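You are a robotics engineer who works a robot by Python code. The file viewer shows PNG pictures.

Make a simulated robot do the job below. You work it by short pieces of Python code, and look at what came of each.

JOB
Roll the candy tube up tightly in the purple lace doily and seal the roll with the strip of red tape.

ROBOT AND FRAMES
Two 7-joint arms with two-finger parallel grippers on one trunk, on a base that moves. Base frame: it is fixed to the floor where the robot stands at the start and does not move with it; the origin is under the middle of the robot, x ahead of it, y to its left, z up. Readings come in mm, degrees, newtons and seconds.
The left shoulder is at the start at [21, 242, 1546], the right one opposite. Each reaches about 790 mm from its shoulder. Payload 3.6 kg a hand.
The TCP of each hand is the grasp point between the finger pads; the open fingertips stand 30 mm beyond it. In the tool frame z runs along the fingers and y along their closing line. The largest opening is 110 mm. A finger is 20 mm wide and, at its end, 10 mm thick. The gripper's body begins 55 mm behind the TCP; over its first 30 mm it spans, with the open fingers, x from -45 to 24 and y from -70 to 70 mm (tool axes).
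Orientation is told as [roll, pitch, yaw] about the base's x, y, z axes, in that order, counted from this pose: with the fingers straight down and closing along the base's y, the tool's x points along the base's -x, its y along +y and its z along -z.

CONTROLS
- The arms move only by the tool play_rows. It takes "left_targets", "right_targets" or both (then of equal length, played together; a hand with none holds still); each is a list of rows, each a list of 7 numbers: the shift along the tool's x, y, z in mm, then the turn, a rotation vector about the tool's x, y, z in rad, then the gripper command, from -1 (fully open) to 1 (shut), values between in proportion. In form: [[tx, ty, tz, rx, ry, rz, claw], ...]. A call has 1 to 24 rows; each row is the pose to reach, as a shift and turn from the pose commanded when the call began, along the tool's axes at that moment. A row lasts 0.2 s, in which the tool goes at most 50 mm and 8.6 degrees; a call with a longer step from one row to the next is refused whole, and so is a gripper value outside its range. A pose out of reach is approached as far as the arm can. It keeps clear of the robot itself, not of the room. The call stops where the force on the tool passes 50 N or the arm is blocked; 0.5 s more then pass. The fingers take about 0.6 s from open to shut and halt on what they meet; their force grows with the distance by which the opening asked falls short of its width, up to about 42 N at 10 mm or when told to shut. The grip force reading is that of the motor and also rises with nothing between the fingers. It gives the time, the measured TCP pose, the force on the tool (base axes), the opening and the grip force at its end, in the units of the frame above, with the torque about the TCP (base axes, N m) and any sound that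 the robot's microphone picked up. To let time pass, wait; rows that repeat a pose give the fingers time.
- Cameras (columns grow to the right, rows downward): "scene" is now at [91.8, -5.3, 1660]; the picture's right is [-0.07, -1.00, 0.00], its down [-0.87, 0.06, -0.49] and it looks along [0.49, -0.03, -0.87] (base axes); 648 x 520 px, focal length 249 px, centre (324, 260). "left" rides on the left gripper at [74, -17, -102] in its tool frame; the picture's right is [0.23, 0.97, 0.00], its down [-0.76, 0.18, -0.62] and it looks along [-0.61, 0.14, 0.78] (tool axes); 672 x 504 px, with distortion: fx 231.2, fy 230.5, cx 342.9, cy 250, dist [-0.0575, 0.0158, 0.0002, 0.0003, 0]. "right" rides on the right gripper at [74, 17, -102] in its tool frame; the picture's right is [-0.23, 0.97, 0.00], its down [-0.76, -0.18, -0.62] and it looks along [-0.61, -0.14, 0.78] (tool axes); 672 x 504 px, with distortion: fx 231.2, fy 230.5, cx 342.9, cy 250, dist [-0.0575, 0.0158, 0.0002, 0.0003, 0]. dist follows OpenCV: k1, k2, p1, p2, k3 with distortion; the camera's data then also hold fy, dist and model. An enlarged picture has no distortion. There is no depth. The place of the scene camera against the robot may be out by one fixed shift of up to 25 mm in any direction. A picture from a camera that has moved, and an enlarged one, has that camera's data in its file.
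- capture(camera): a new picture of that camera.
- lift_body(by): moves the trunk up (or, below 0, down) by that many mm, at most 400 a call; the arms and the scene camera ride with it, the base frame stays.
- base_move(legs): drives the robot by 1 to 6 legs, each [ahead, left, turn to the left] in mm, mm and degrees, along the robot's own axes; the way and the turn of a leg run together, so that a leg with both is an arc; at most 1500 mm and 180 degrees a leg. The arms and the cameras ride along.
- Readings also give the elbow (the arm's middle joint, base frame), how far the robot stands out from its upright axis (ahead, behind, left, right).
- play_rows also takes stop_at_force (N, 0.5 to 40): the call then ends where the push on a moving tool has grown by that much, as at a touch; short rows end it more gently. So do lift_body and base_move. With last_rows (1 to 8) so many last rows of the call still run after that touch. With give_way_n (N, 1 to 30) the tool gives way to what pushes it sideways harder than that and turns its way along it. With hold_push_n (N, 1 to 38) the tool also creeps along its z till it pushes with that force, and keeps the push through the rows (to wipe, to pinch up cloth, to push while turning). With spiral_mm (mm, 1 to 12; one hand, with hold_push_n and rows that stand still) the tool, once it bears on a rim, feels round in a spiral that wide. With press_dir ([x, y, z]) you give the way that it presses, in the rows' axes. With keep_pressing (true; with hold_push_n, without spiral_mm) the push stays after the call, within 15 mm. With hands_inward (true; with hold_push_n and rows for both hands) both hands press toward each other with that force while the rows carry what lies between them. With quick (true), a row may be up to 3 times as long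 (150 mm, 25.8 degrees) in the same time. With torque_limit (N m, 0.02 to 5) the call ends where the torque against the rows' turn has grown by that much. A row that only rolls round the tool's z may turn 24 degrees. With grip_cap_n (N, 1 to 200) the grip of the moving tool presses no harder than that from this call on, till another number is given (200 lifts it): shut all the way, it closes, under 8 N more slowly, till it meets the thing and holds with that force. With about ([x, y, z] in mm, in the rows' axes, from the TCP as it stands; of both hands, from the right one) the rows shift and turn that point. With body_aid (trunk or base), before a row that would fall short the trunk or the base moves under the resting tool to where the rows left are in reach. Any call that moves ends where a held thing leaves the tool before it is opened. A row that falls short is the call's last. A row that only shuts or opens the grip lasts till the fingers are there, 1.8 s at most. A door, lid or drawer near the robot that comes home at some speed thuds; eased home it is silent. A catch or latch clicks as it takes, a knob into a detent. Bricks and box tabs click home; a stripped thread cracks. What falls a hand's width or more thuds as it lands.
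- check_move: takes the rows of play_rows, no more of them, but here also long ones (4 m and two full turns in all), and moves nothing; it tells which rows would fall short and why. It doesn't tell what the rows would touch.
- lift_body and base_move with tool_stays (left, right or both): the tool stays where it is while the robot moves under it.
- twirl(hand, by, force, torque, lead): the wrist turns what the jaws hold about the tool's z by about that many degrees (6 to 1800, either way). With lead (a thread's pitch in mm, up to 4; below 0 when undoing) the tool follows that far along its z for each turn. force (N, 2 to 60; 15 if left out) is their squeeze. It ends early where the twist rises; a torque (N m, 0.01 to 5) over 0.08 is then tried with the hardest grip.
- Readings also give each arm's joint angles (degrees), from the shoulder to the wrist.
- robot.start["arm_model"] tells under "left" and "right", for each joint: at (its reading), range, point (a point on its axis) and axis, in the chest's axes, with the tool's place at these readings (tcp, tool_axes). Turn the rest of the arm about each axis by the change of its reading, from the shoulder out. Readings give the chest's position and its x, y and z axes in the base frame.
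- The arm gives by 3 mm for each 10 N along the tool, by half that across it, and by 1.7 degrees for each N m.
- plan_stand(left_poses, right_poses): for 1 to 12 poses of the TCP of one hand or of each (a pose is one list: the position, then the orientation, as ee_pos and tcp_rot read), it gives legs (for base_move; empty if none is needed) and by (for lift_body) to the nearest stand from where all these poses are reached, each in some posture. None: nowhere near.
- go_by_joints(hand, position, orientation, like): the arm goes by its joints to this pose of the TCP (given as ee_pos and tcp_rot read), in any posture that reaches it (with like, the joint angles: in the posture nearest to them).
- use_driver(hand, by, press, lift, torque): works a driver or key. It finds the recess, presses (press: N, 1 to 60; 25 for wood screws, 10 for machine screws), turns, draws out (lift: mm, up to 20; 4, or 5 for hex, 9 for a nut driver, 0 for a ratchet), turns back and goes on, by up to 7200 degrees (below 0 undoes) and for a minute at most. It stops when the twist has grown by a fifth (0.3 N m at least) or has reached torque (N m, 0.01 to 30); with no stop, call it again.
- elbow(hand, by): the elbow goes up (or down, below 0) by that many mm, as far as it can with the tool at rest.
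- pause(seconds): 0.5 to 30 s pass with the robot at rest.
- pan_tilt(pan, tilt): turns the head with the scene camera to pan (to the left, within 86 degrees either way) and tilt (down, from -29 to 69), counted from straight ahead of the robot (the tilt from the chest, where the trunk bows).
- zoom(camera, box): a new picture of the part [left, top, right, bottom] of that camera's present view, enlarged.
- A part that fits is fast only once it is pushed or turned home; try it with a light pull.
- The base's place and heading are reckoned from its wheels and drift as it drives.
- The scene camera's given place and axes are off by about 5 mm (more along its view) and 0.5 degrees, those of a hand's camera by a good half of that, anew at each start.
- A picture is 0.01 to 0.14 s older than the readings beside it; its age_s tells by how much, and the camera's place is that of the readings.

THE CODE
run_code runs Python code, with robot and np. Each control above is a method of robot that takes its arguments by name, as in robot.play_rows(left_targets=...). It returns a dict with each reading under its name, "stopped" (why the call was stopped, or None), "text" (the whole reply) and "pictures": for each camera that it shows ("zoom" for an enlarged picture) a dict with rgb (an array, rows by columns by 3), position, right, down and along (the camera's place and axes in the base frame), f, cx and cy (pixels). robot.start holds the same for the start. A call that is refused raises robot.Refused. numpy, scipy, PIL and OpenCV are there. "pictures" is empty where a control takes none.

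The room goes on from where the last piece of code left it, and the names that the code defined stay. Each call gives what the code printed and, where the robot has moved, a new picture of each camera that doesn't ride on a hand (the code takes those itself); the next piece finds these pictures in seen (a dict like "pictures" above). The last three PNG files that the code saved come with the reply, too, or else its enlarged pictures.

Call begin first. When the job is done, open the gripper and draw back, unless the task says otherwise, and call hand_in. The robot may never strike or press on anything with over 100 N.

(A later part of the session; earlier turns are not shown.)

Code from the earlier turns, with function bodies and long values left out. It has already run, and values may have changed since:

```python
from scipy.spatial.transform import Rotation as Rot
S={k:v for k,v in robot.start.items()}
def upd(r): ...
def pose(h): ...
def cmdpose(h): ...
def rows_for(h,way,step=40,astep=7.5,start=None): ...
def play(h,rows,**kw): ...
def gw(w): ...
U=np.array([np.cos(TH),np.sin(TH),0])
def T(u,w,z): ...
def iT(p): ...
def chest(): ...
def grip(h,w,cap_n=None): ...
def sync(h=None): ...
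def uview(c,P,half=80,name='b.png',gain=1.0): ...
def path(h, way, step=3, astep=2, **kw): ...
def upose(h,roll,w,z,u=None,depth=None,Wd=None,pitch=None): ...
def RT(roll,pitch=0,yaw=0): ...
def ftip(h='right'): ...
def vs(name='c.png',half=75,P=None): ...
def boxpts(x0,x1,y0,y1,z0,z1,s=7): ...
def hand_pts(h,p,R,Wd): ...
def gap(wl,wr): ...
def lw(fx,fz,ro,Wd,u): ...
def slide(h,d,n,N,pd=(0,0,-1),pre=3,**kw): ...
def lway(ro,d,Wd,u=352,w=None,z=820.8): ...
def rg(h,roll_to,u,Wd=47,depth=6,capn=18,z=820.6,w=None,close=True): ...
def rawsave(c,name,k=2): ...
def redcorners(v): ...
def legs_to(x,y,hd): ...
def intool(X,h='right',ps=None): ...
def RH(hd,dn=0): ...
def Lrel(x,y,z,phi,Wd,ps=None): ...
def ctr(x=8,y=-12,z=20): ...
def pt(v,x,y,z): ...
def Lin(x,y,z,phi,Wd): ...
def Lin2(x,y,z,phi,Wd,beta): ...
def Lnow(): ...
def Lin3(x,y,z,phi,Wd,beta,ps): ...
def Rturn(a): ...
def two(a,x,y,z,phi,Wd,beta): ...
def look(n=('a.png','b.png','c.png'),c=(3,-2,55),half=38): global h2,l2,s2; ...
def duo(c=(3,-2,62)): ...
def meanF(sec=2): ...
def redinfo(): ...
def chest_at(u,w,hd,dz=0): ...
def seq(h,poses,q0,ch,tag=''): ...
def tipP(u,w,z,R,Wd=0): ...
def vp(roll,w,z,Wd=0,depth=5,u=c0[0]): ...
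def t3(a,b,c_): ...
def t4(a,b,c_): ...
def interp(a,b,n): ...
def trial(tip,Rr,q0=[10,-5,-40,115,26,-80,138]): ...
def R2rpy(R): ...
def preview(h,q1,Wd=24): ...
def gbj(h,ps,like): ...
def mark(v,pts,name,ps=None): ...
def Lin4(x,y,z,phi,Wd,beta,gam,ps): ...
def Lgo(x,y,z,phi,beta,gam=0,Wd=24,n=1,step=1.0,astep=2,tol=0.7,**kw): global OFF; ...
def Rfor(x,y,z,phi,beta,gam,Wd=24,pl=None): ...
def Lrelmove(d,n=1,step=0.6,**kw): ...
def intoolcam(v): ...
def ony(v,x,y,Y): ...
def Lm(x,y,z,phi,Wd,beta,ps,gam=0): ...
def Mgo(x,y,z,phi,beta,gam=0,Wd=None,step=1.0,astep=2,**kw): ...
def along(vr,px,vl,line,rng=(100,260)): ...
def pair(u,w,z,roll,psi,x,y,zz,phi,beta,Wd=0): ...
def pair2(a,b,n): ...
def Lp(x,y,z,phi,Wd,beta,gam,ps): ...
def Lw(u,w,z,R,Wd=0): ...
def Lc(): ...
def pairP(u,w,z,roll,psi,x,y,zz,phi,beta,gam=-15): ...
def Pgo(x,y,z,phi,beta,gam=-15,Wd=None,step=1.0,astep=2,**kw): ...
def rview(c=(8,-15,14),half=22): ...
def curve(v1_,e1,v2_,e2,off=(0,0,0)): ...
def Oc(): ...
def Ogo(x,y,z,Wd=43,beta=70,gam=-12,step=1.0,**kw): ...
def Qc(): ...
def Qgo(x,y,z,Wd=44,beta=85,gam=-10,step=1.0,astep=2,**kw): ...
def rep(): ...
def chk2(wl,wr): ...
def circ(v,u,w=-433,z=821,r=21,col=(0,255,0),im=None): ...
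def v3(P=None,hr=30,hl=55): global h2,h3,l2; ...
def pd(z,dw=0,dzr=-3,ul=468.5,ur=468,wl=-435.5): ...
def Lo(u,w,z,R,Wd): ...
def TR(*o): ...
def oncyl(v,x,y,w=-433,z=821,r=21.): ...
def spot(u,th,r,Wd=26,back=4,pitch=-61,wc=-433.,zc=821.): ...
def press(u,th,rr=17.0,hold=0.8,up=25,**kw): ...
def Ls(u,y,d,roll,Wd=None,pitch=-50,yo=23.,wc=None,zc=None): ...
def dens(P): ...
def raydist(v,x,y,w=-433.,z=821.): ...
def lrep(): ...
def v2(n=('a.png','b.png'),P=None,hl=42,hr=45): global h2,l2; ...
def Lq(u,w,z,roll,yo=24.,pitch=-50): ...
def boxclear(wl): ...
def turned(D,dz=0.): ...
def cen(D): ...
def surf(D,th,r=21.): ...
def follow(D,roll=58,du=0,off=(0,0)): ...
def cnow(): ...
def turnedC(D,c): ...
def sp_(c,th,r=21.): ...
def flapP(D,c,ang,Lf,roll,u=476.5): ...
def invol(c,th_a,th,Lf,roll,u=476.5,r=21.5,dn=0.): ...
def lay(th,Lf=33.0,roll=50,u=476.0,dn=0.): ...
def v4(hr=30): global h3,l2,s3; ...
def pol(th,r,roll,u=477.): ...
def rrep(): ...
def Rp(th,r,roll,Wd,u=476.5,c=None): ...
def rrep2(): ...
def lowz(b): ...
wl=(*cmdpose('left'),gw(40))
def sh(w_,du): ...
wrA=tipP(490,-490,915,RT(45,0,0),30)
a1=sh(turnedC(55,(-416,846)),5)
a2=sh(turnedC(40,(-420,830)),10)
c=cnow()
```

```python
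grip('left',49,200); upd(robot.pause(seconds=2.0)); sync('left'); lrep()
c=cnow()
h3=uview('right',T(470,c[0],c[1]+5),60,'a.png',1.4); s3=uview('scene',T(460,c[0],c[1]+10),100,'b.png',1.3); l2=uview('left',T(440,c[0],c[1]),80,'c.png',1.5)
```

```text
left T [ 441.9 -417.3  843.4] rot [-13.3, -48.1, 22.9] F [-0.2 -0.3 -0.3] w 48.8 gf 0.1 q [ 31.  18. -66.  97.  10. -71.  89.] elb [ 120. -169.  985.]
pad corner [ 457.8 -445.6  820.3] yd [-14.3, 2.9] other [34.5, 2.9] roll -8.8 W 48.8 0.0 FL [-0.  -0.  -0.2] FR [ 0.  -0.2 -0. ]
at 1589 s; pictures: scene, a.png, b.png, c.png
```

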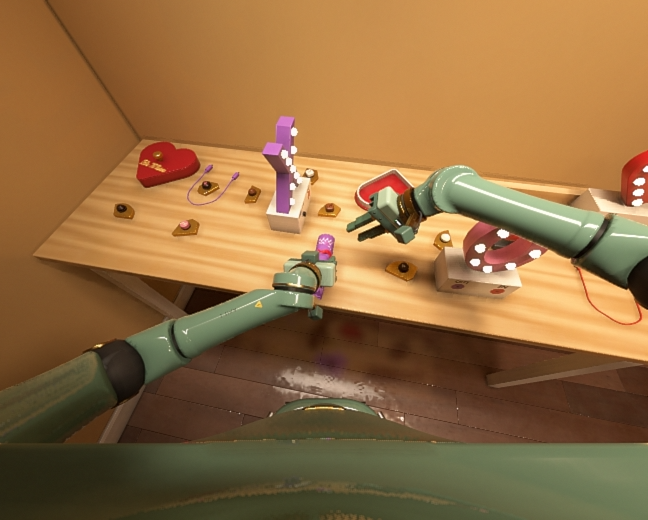

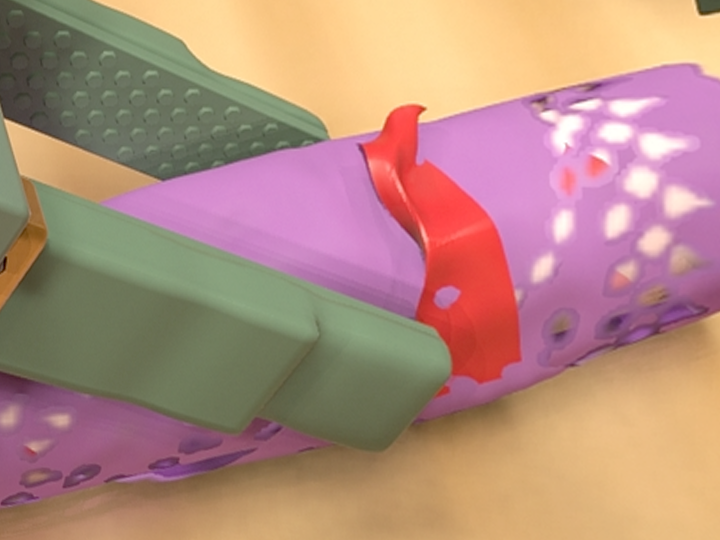

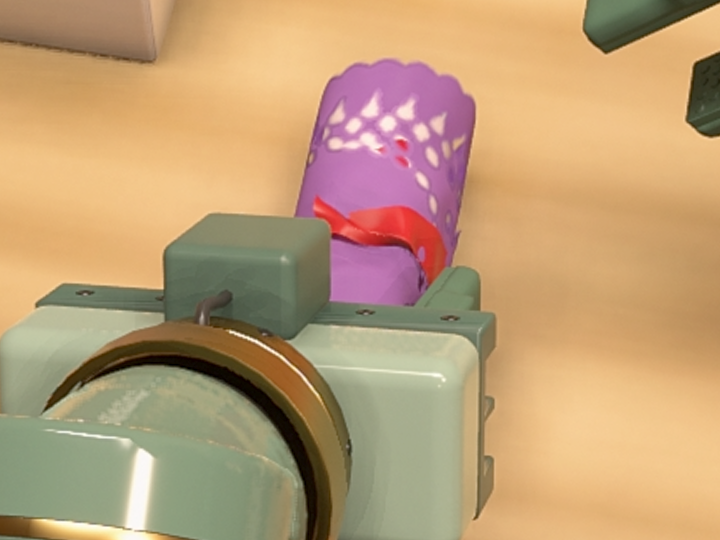

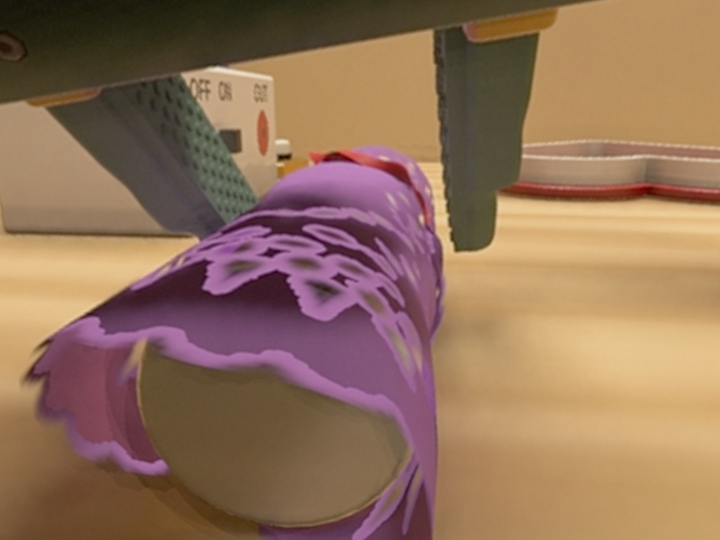

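```python
WC=-418.5; ZC=821.3
r=path('left',[Ls(440,-25,3,-9,Wd=51,pitch=-49),Ls(412,-25,5,-9,Wd=51,pitch=-49)],step=2,astep=2,stop_at_force=4)
sync('left'); grip('left',0,16); upd(robot.pause(seconds=0.6)); sync('left'); lrep()
h3=uview('right',T(478,WC,832),42,'a.png',1.4); s3=uview('scene',T(478,WC,836),50,'b.png',1.3); l2=uview('left',T(478,WC,836),40,'c.png',1.5)
```

```text
left T [ 397.3 -416.3  844.5] rot [-13.2, -48.4, 23.0] F [0.7 0.1 0.2] w 50.7 gf 0.1 q [ 24.  20. -66. 105.   6. -75.  91.] elb [  87. -160.  974.]
left T [ 397.3 -416.1  844.5] rot [-13.1, -48.2, 23.0] F [-0.4 -0.   0.1] w 40.1 gf 15.4 q [ 24.  20. -66. 105.   6. -75.  91.] elb [  85. -159.  973.]
pad corner [ 413.4 -440.   820.6] yd [-21.2, 3.9] other [18.9, 3.9] roll -8.7 W 40.1 15.3 FL [-0.4  0.3  0. ] FR [-0.5 -0.4  0.6]
at 1598 s; pictures: scene, a.png, b.png, c.png
```

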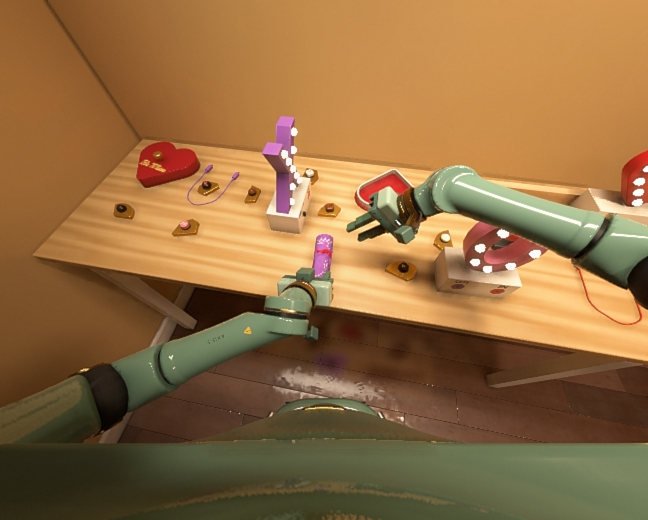

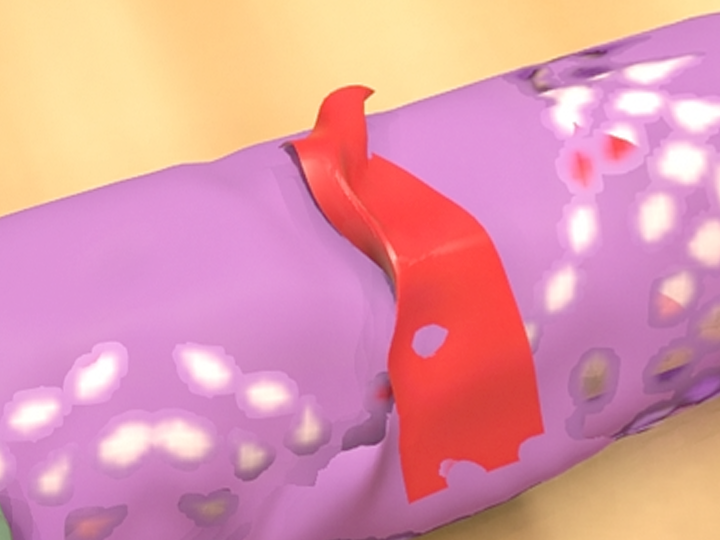

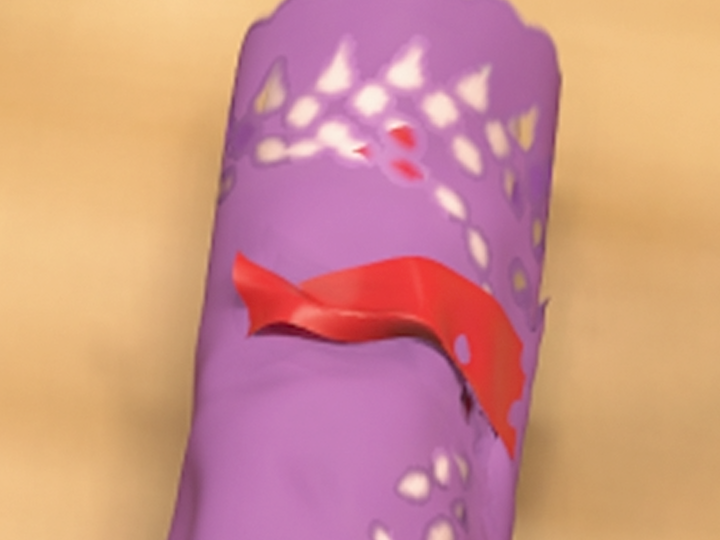

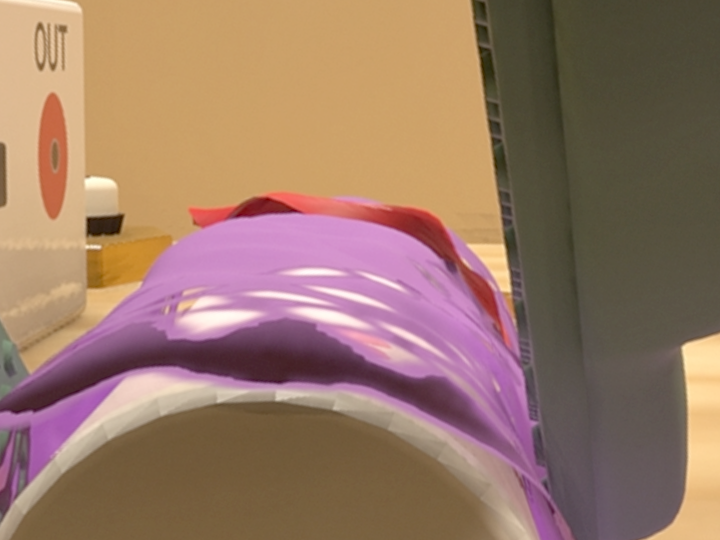

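```python
CM=np.array([-419.6,821.2])
print([oncyl(h3,x,y,w=CM[0],z=CM[1],r=22) for x,y in [(288,147),(372,155),(330,225),(395,275),(480,228),(388,360),(410,502),(543,432)]])
print([oncyl(s3,x,y,w=CM[0]-1.5,z=CM[1],r=22) for x,y in [(250,335),(238,252),(298,287),(345,343),(415,257),(430,340)]])
def cnow(): return CM
wl=(*cmdpose('left'),gw(40))
def Fp(th,r,u,Wd=14,back=4.5):
    """+y fingertip's face tangent at th"""
    a=np.radians(th); q=sp_(CM,th,r)+back*np.array([np.cos(a),-np.sin(a)]); R=RT(180-th,0,0)
    return (T(u,q[0],q[1])-R@np.array([0,Wd/2,30.]),R,gw(Wd))
for th in (125,140,155,170,185,200,215):
    b=Fp(th,18,481); P=np.array([iT(x) for x in hand_pts('right',b[0],b[1],14)]); m=P[:,0]>525
    print(th,gap(wl,b),lowz(b),'wmax',P[:,1].max().round(),'wmax far',P[m,1].max().round() if m.any() else None)
seq('right',[Fp(th,18,481) for th in (125,140,155,170,185,200,215)],S['right_joint angles'],chest(),'R')
```

```text
[None, (483.0, 207), (473.8, 179), (478.4, 157), (489.6, 163), (474.7, 134), (475.4, 78), (491.6, 94)]
[(464.0, 224), (484.2, 256), (470.4, 207), (461.1, 184), (477.1, 166), (465.0, 154)]
125 44.4 (807, 864) wmax -430.0 wmax far -470.0
140 28.8 (815, 925) wmax -425.0 wmax far -441.0
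155 23.3 (825, None) wmax -410.0 wmax far -410.0
170 19.1 (834, None) wmax -380.0 wmax far -380.0
185 24.3 (838, None) wmax -350.0 wmax far -350.0
200 20.5 (836, None) wmax -303.0 wmax far -303.0
215 20.0 (832, None) wmax -250.0 wmax far -250.0
R
  [46, 27, -67, 72, 115, -46, 32] e0 m49@5 elb[293, -820, 1043] wr[481, -621, 948]
  [55, 27, -76, 78, 97, -52, 60] e0 m50@2 elb[322, -811, 1074] wr[481, -581, 996]
  [64, 21, -83, 77, 92, -66, 80] e0 m44@2 elb[348, -778, 1101] wr[481, -531, 1032]
  [71, 12, -90, 71, 95, -81, 93] e0 m35@2 elb[363, -727, 1126] wr[481, -472, 1054]
  [74, 0, -95, 57, 101, -95, 99] e0 m23@2 elb[359, -660, 1141] wr[481, -410, 1059]
  [73, -19, -97, 27, 104, -108, 95] e0 m4@2 elb[316, -567, 1144] wr[481, -349, 1049]
  [69, -20, -90, 30, 95, -121, 105] e36 m3@2 elb[306, -562, 1132] wr[455, -331, 1041]
at 1598 s; pictures: none, as the robot has not moved
```

```python
def rpress(th,u,rr=17.8,up=28,hold=0.7):
    play('right',rows_for('right',[Fp(th,up,u)],2.5,2.5),stop_at_force=8)
    r=play('right',rows_for('right',[Fp(th,rr,u)],1.0,2),stop_at_force=16)
    if r['stopped']: sync('right')
    upd(robot.pause(seconds=hold)); F=iT(S['right_mean force']); n=iT(-pose('right')[1][:,2])
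    print((th,u),'stop' if r['stopped'] else 'end','Fn',(F@n).round(1),'FR',F.round(1),'FL',iT(S['left_mean force']).round(1))
    play('right',rows_for('right',[Fp(th,up,u)],2,3))
r=path('right',[Fp(138,50,483)],step=4,astep=3,stop_at_force=6)
rpress(136,483); rpress(150,482); rpress(163,481)
r=path('right',[Fp(140,62,486,Wd=30)],step=4,astep=3,stop_at_force=6)
h3=uview('right',T(480,CM[0],834),36,'a.png',1.4); s3=uview('scene',T(478,CM[0],836),50,'b.png',1.3); l2=uview('left',T(478,CM[0],836),40,'c.png',1.5)
```

```text
right T [ 482.2 -479.8  874.4] rot [41.8, 0.6, 12.9] F [ 0.1 -0.   0.8] w 13.6 gf 0.1 q [ 58.  32. -78.  83. 102. -51.  59.] elb [ 324. -838. 1094.]
(136, 483) end Fn 3.0 FR [-0.7 -2.1  2.1] FL [ 0.5  1.9 -0.1]
off by 4.4
(150, 482) end Fn 4.5 FR [-1.9 -2.4  3.8] FL [ 1.9  1.7 -0.2]
off by 4.3
(163, 481) end Fn 5.5 FR [ 0.5 -1.   5.4] FL [0.1 0.5 0.1]
right T [ 487.9 -495.7  881.3] rot [39.9, 0.4, 12.7] F [-0.4 -0.   1.2] w 34.5 gf 3.3 q [ 60.  34. -79.  84. 102. -52.  61.] elb [ 326. -846. 1102.]
at 1625 s; pictures: scene, a.png, b.png, c.png
```

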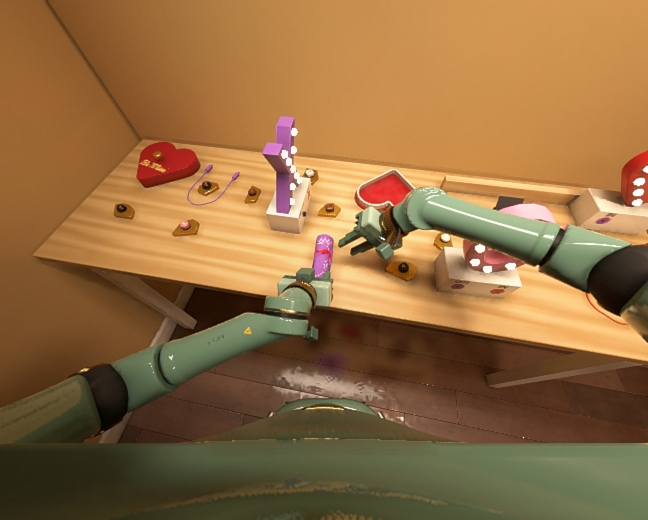

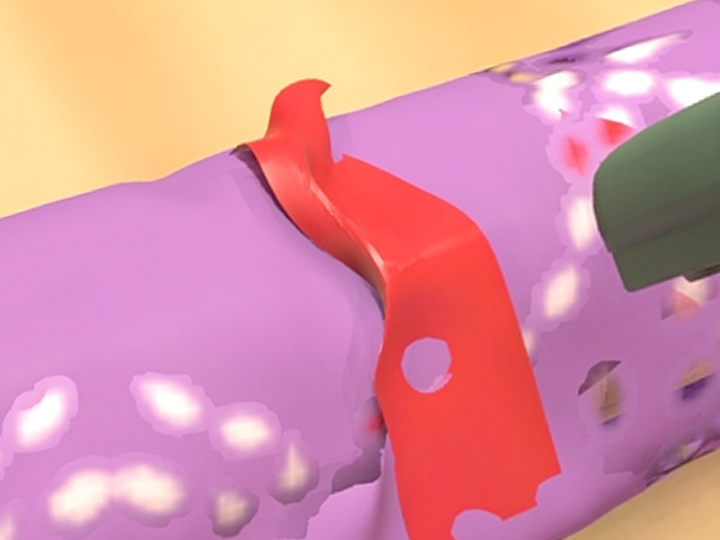

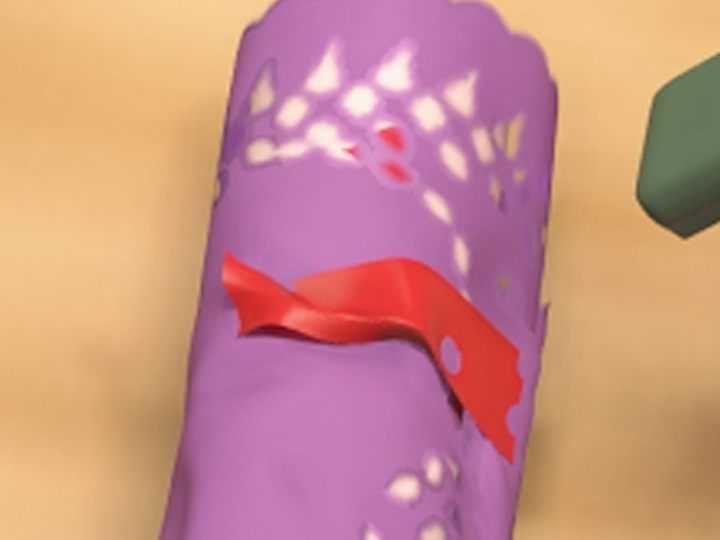

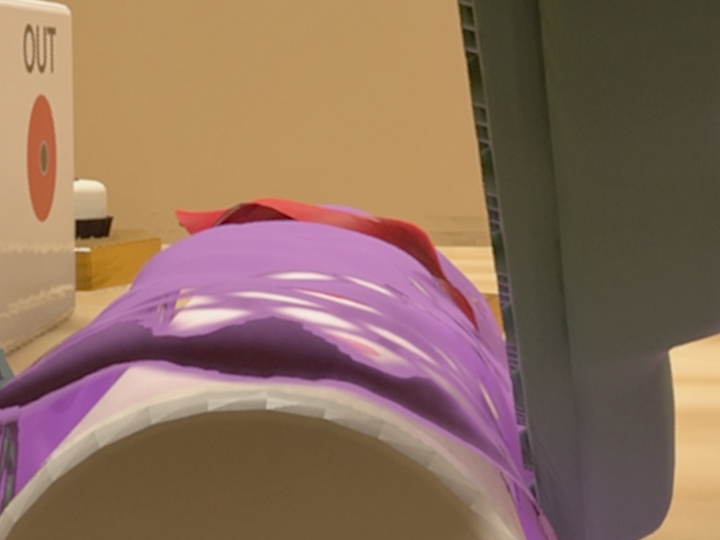

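```python
def lturn(D,c,step=1.5):
    """turn the clamped roll by D deg (D>0: forward, toward -w), rolling on the table"""
    p0,Ra=cmdpose('left'); out=[]; n=max(2,int(abs(D)/10))
    for i in range(1,n+1):
        a=np.radians(D*i/n); Q=Rot.from_rotvec(a*U).as_matrix()
        out.append((T(0,c[0]-21*a,c[1])+Q@(p0-T(0,*c)),Q@Ra,1.0))
    r=path('left',out,step=step,astep=1.8,stop_at_force=10); return np.array([c[0]-21*np.radians(D),c[1]])
r=path('right',[tipP(488,-490,895,RT(40,0,0),30)],step=4,astep=3)
CM=lturn(38,np.array([-419.3,821.2])); print(CM); WC=CM[0]; lrep()
h3=uview('right',T(480,CM[0],834),36,'a.png',1.4); s3=uview('scene',T(478,CM[0],836),50,'b.png',1.3); l2=uview('left',T(478,CM[0],836),40,'c.png',1.5)
wl=(*cmdpose('left'),gw(40)); print([gap(wl,Fp(th,18,480)) for th in (130,145,160,175,190)])
```

```text
right T [ 488.4 -509.4  920.1] rot [39.9, 0.4, 12.7] F [-0.   0.7 -0.5] w 29.5 gf 0.1 q [ 63.  38. -78.  90. 104. -56.  65.] elb [ 328. -866. 1121.]
left T [ 396.9 -442.1  841.8] rot [40.4, -41.1, -16.2] F [ 0.1 -0.8 -0.7] w 40.3 gf 14.3 q [  25.    3.  -72.   89.   -2. -106.   82.] elb [ 109. -254.  966.]
[-433.22772743  821.2       ]
pad corner [ 413.2 -446.6  807.9] yd [-18.3, 5.2] other [22.0, 5.2] roll 29.2 W 40.3 14.5 FL [-0.1 -0.3  0. ] FR [-0.2 -0.2  0. ]
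[20.5, 25.1, 22.1, 20.6, 25.7]
at 1634 s; pictures: scene, a.png, b.png, c.png
```

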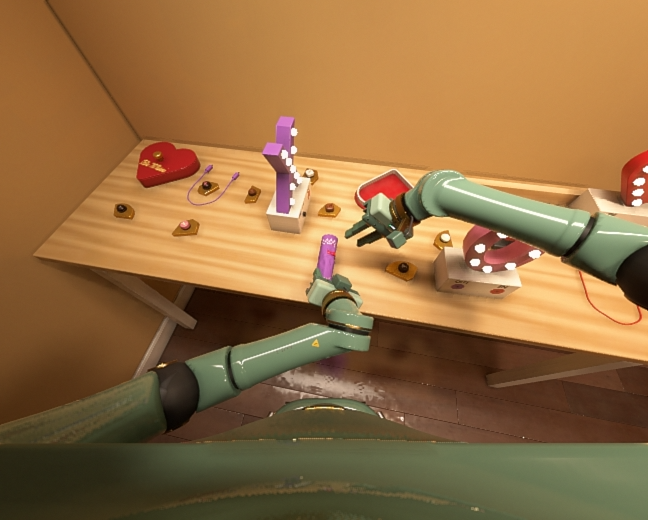

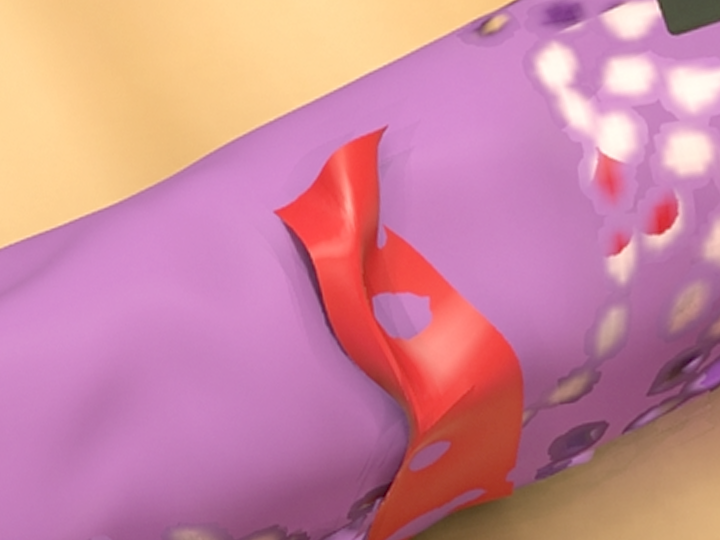

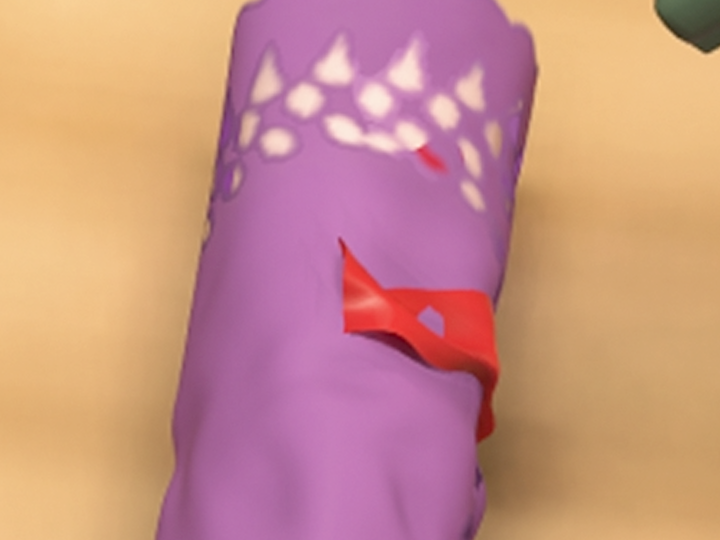

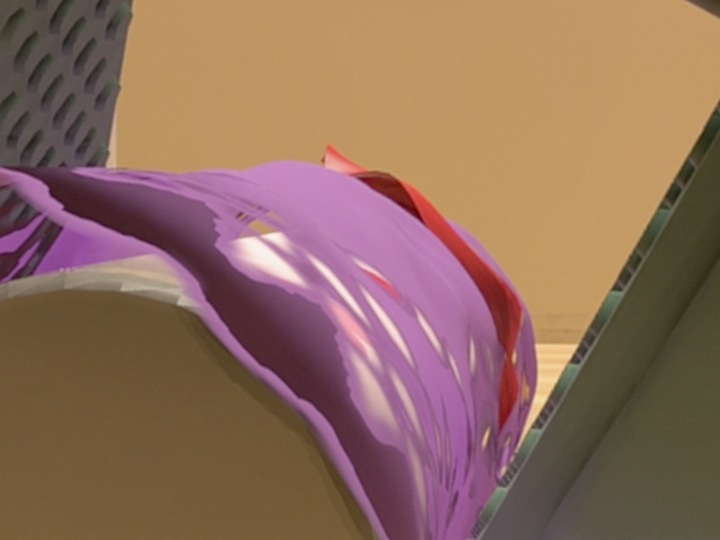

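```python
CM=np.array([-431.6,821.0])
print([oncyl(h3,x,y,w=CM[0],z=CM[1],r=22) for x,y in [(275,211),(387,127),(385,228),(340,345),(410,425),(522,365)]])
r=path('right',[Fp(140,50,481)],step=4,astep=3,stop_at_force=6)
rpress(138,480,rr=16); rpress(151,479,rr=16); rpress(164,479,rr=16.3); rpress(176,478.5,rr=16.5)
r=path('right',[Fp(165,50,484),tipP(488,-490,895,RT(40,0,0),30)],step=4,astep=3,stop_at_force=6)
h3=uview('right',T(480,CM[0],834),36,'a.png',1.4); s3=uview('scene',T(478,CM[0],836),50,'b.png',1.3); l2=uview('left',T(478,CM[0],836),40,'c.png',1.5)
```

```text
[(472.7, 186), (488.2, 203), (481.3, 169), (472.3, 145), (476.4, 119), (489.1, 122)]
right T [ 479.9 -492.4  875.6] rot [40.0, 0.1, 12.8] F [-1.1 -0.2  0.5] w 13.8 gf 0.1 q [ 59.  34. -79.  85. 101. -52.  62.] elb [ 327. -846. 1097.]
(138, 480) end Fn 7.6 FR [-2.7 -3.8  6.8] FL [ 2.4  1.9 -0.2]
off by 4.7
(151, 479) end Fn 7.0 FR [ 0.4 -2.3  6.8] FL [-0.   1.  -0.1]
(164, 479) end Fn 3.7 FR [-0.6 -0.4  3.7] FL [ 0.3  0.  -0. ]
(176, 478.5) end Fn 4.0 FR [-0.7 -1.5  3.9] FL [0.7 0.6 0.2]
right T [ 488.3 -510.3  920.7] rot [39.8, 0.2, 12.8] F [ 0.5  0.2 -0.5] w 29.9 gf 0.1 q [ 63.  38. -79.  89. 105. -56.  65.] elb [ 331. -867. 1122.]
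at 1668 s; pictures: scene, a.png, b.png, c.png
```

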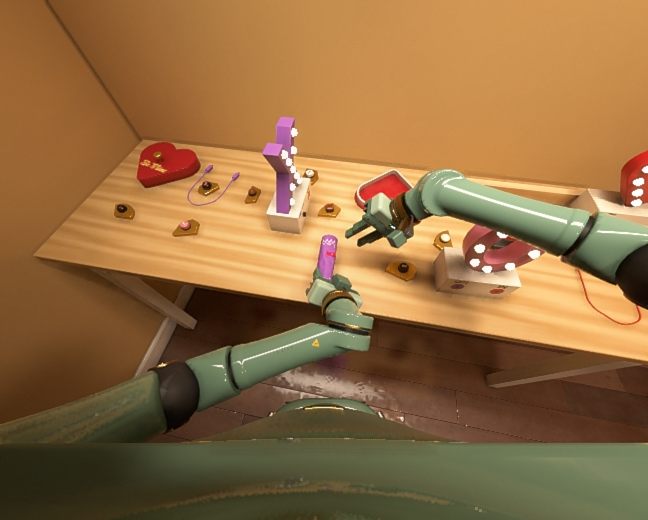

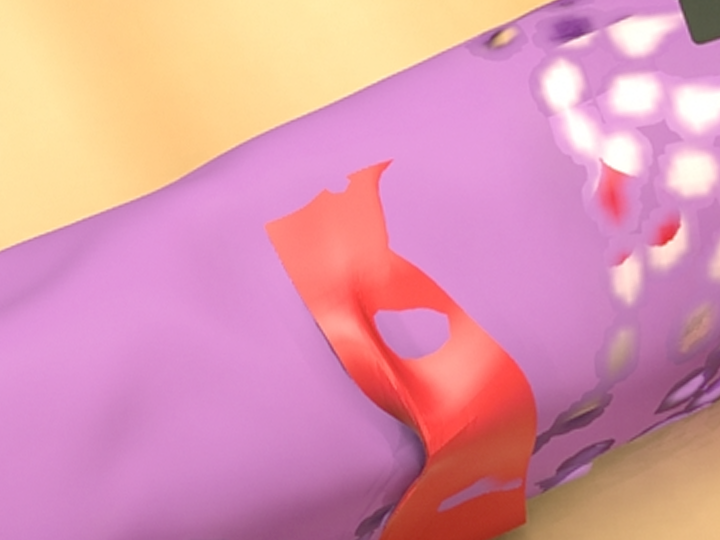

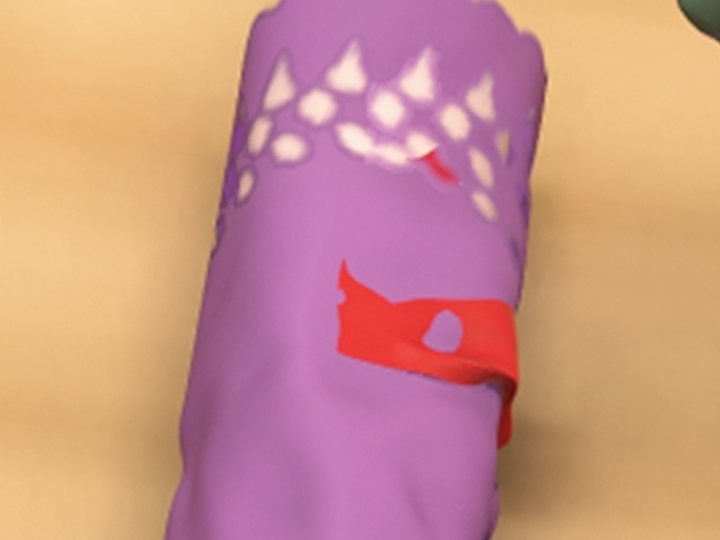

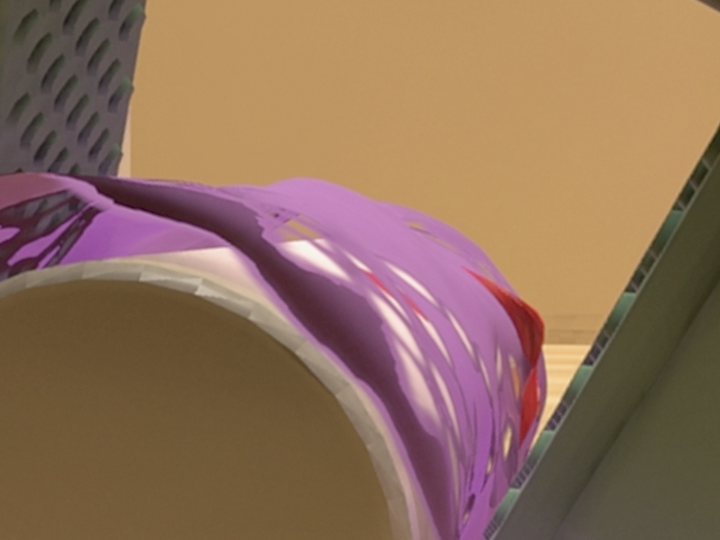

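```python
CM=lturn(-46,np.array([-431.6,821.3])); print(CM); WC=CM[0]; lrep()
h3=uview('right',T(480,CM[0],834),36,'a.png',1.4)
```

```text
left T [ 397.  -408.9  844.6] rot [-24.4, -46.3, 31.5] F [-0.4 -0.8 -0.8] w 39.6 gf 13.5 q [ 24.  24. -66. 107.   7. -67.  94.] elb [  83. -140.  978.]
[-414.74011943  821.3       ]
pad corner [ 413.4 -435.6  824.3] yd [-20.9, 3.2] other [18.7, 3.2] roll -16.7 W 39.6 13.2 FL [ 0.4 -0.2 -0.9] FR [0.1 0.3 0.1]
at 1676 s; pictures: scene, a.png
```

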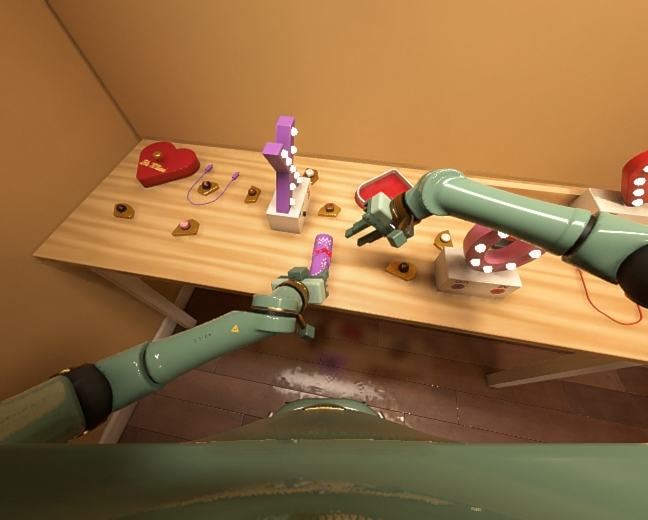

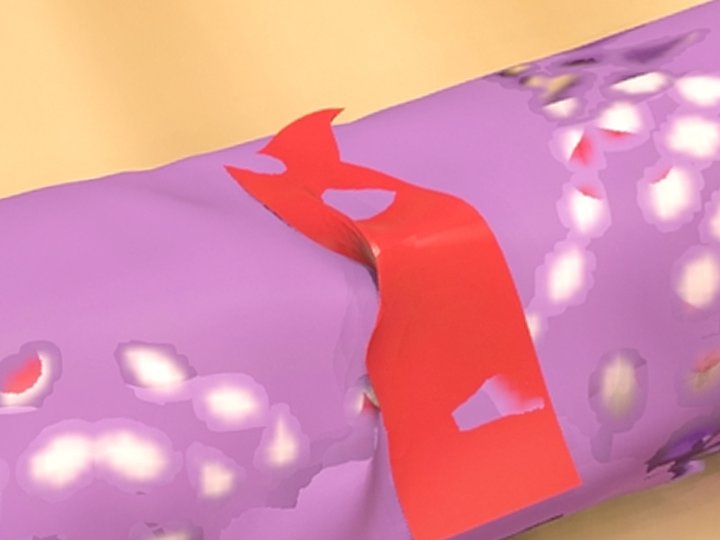

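```python
s3=uview('scene',T(478,CM[0],834),36,'b.png',1.3); l2=uview('left',T(478,CM[0],830),36,'c.png',1.5)
h3=uview('right',T(482,CM[0]-20,826),24,'a.png',1.4)
```

```text
at 1676 s; pictures: b.png, c.png, a.png
```

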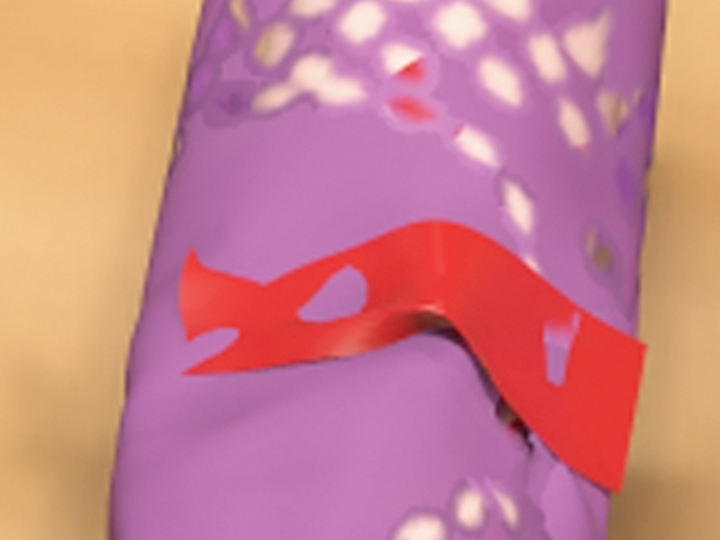

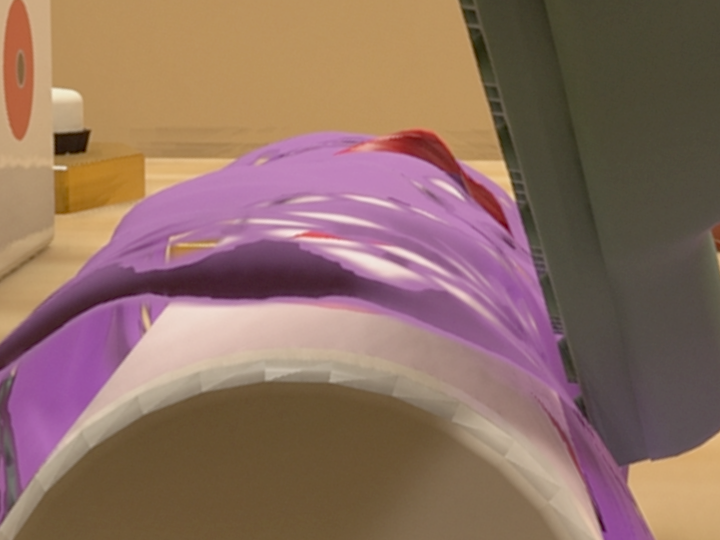

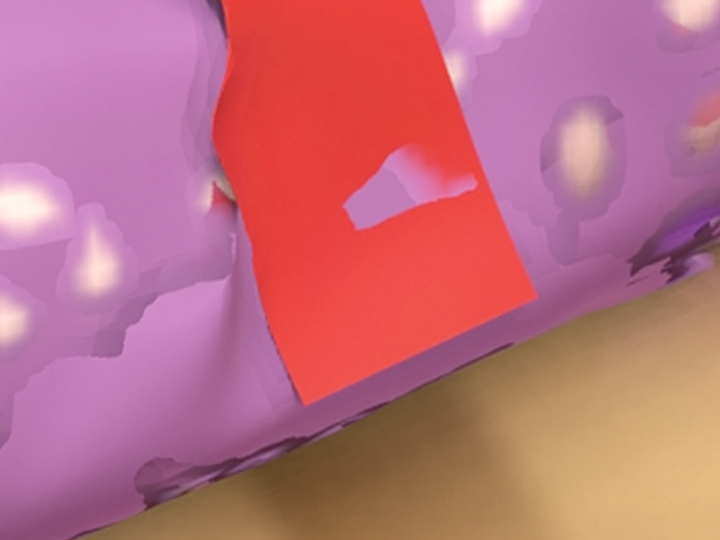

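```python
CM=np.array([-415.7,821.3])
print([oncyl(h3,x,y,w=CM[0],z=CM[1],r=r_) for x,y,r_ in [(305,404,23),(537,297,23.5),(352,215,22),(470,183,22),(235,240,22)]])
print([oncyl(s3,x,y,w=CM[0]-1.2,z=CM[1],r=22.3) for x,y in [(183,374),(192,250),(437,310),(437,222),(555,350)]])
wl=(*cmdpose('left'),gw(40))
for ro in (-20,-10,0,10,20,35):
    b=upose('right',ro,CM[0],CM[1],u=483,depth=6,Wd=54); P=np.array([iT(x) for x in hand_pts('right',b[0],b[1],54)]); m=P[:,0]>520
    print(ro,gap(wl,b),lowz(b),'wmax far',P[m,1].max().round(),'umax',P[:,0].max().round())
seq('right',[upose('right',ro,CM[0],CM[1],u=483,depth=6,Wd=54) for ro in (20,10,0,-10,-20)],S['right_joint angles'],chest(),'R')
```

```text
[(475.8, 85), (493.2, 90), (481.4, 120), (489.9, 117), (473.3, 124)]
[(461.0, 228), (478.3, 241), (469.2, 161), (479.1, 166), (472.6, 123)]
-20 16.7 (802, None) wmax far -297.0 umax 543.0
-10 16.5 (809, None) wmax far -328.0 umax 543.0
0 16.4 (815, None) wmax far -346.0 umax 543.0
10 14.2 (809, None) wmax far -360.0 umax 543.0
20 6.9 (802, None) wmax far -377.0 umax 543.0
35 10.6 (794, 979) wmax far -404.0 umax 543.0
R
  [68, 13, -90, 68, 94, -66, 82] e0 m36@2 elb[355, -733, 1111] wr[483, -489, 1022]
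  [71, 7, -94, 62, 96, -76, 89] e0 m30@2 elb[358, -698, 1124] wr[483, -453, 1032]
  [73, -1, -96, 53, 100, -85, 92] e0 m22@2 elb[353, -656, 1132] wr[483, -416, 1035]
  [72, -11, -98, 38, 102, -95, 92] e0 m12@2 elb[333, -604, 1134] wr[483, -379, 1032]
  [69, -20, -90, 24, 93, -104, 91] e10 m3@2 elb[304, -563, 1129] wr[475, -353, 1027]
at 1676 s; pictures: none, as the robot has not moved
```

```python
CM=lturn(14,np.array([-415.7,821.3])); print(CM); WC=CM[0]; lrep()
wl=(*cmdpose('left'),gw(40))
UT=484.
def Rc(ro,Wd=54,depth=6,u=None): return upose('right',ro,CM[0],CM[1],u=UT if u is None else u,depth=depth,Wd=Wd)
print([gap(wl,Rc(ro)) for ro in (-8,3,14)],gap(wl,Rc(10,depth=-35)),gap(wl,Rc(-8,depth=-30)))
r=path('right',[Rc(12,depth=-45,Wd=56),Rc(-7,depth=-30,Wd=56)],step=4,astep=3,stop_at_force=5)
r=path('right',[Rc(-7,depth=6,Wd=56)],step=2,astep=3,stop_at_force=3)
h3=uview('right',T(482,CM[0],826),45,'a.png',1.4); s3=uview('scene',T(478,CM[0],830),55,'b.png',1.3); l2=uview('left',T(478,CM[0],826),45,'c.png',1.5)
```

```text
left T [ 394.7 -421.2  846.1] rot [-4.4, -49.2, 16.5] F [-0.   0.4  1.8] w 39.6 gf 13.6 q [ 25.  18. -68. 104.   5. -81.  90.] elb [  92. -175.  974.]
[-420.831268  821.3     ]
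pad corner [ 411. -442.  820.] yd [-21.0, 2.4] other [18.5, 2.4] roll -3.0 W 39.5 13.8 FL [-0.2 -0.1  0.8] FR [ 0.1 -0.2  0.1]
[17.7, 17.5, 17.4] 37.9 34.6
right T [ 484.5 -415.4  882.7] rot [-7.2, 0.5, 12.7] F [-0.2 -0.5  0. ] w 56.1 gf 0.0 q [ 78.  -5. -99.  50. 108. -96.  98.] elb [ 356. -634. 1157.]
right T [ 485.9 -420.1  846.1] rot [-7.2, 0.5, 12.7] F [-0.8 -0.  -0.4] w 56.1 gf 0.1 q [ 74.  -7. -99.  44. 104. -92.  93.] elb [ 344. -622. 1139.]
at 1689 s; pictures: scene, a.png, b.png, c.png
```

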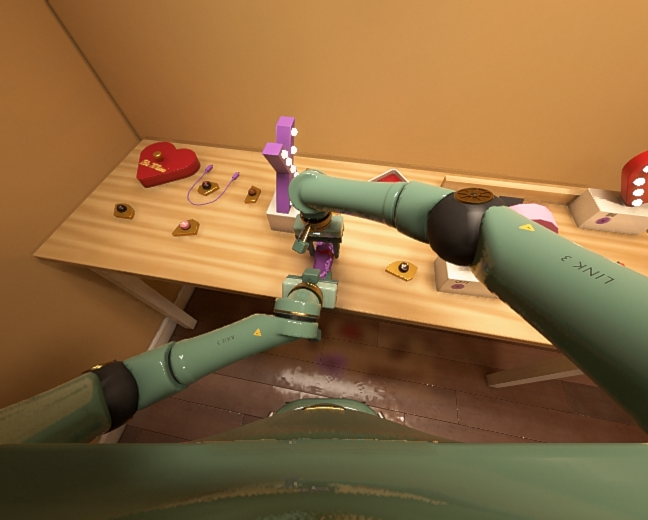

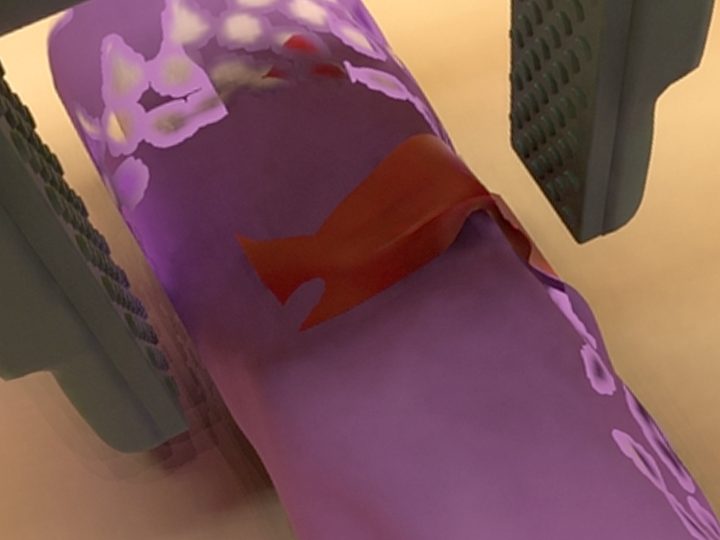

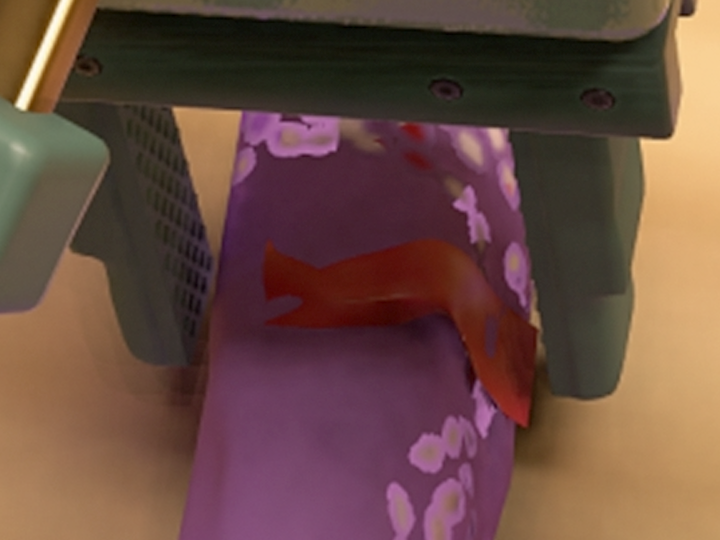

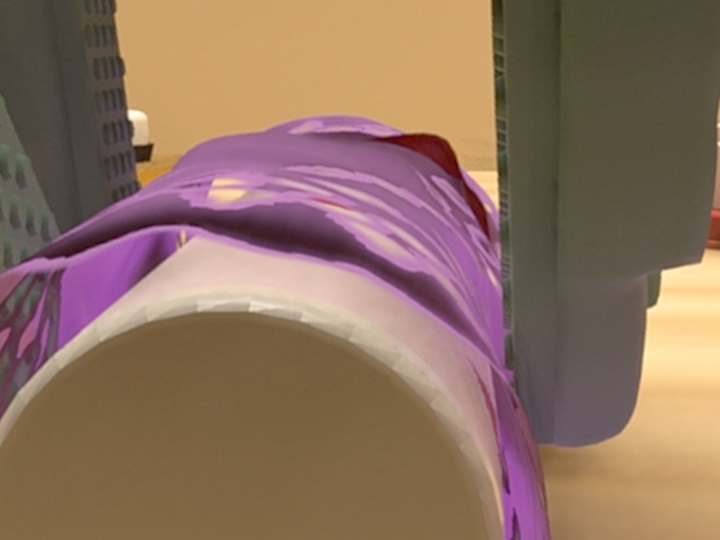

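```python
def squeeze(ro,N=24,depth=8,hold=1.5,u=None):
    path('right',[Rc(ro,Wd=52,depth=depth,u=u)],step=1.5,astep=2,stop_at_force=4); sync('right')
    grip('right',0,N); upd(robot.pause(seconds=hold))
    print('  squeeze',ro,'W',S['right_grip_width'],'gf',S['right_grip_force'],'FR',iT(S['right_mean force']).round(1),'FL',iT(S['left_mean force']).round(1))
    grip('right',52,200)
squeeze(-7)
s3=uview('scene',T(478,CM[0]-10,826),40,'a.png',1.4)
squeeze(3)
s3=uview('scene',T(478,CM[0]-10,826),40,'b.png',1.4)
squeeze(13,depth=7)
s3=uview('scene',T(478,CM[0]-10,826),40,'c.png',1.4)
```

```text
right T [ 484.4 -419.   844.2] rot [-7.2, 0.1, 12.7] F [-0.1 -0.2 -0.3] w 51.8 gf 0.1 q [  73.   -6. -100.   44.  103.  -91.   93.] elb [ 344. -627. 1135.]
right T [ 485.6 -418.4  845.5] rot [-7.2, 0.2, 12.7] F [-0.8  1.  -0.8] w 40.6 gf 15.2 q [ 73.  -7. -99.  44. 103. -91.  93.] elb [ 345. -625. 1139.]
  squeeze -7 W 40.2 gf 25.4 FR [-0.7  0.4  0.5] FL [ 0.5 -0.4  0.6]
right T [ 483.9 -418.2  843.7] rot [-7.3, 0.4, 12.8] F [0.4 0.5 0. ] w 52.5 gf 0.1 q [ 73.  -7. -99.  44. 103. -92.  93.] elb [ 343. -622. 1136.]
right T [ 483.7 -421.5  844.5] rot [3.0, -0.4, 13.2] F [0.1 0.8 1.1] w 52.5 gf 0.2 q [ 74.   2. -99.  57. 100. -80.  91.] elb [ 358. -673. 1137.]
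right T [ 483.6 -421.4  844.1] rot [3.0, -0.1, 13.1] F [-0.6 -1.4  1.8] w 40.4 gf 25.2 q [ 74.   2. -99.  57. 100. -80.  91.] elb [ 357. -673. 1137.]
  squeeze 3 W 40.4 gf 24.6 FR [-1.2 -1.5  0.5] FL [1.  1.7 0.9]
right T [ 483.  -421.7  843.8] rot [3.0, -0.1, 13.1] F [ 1.  -0.4  0.3] w 51.7 gf 0.0 q [ 74.   2. -99.  57. 100. -80.  91.] elb [ 357. -673. 1137.]
right T [ 485.8 -426.1  843.5] rot [13.1, -0.1, 13.1] F [ 0.2 -0.5 -0.1] w 51.7 gf 0.0 q [ 71.  10. -95.  64.  97. -70.  86.] elb [ 361. -713. 1129.]
right T [ 485.8 -426.2  843.8] rot [13.1, 0.0, 13.1] F [-0.7 -0.2  0.2] w 40.6 gf 15.5 q [ 71.  10. -95.  64.  97. -70.  86.] elb [ 361. -713. 1129.]
  squeeze 13 W 39.9 gf 24.6 FR [-0.7 -0.8  0.4] FL [0.8 0.5 0.8]
right T [ 485.3 -426.4  843.8] rot [13.3, -0.1, 13.0] F [ 0.5 -0.1 -0.4] w 52.4 gf 0.0 q [ 71.  10. -95.  65.  96. -70.  86.] elb [ 362. -716. 1128.]
at 1702 s; pictures: scene, a.png, b.png, c.png
```

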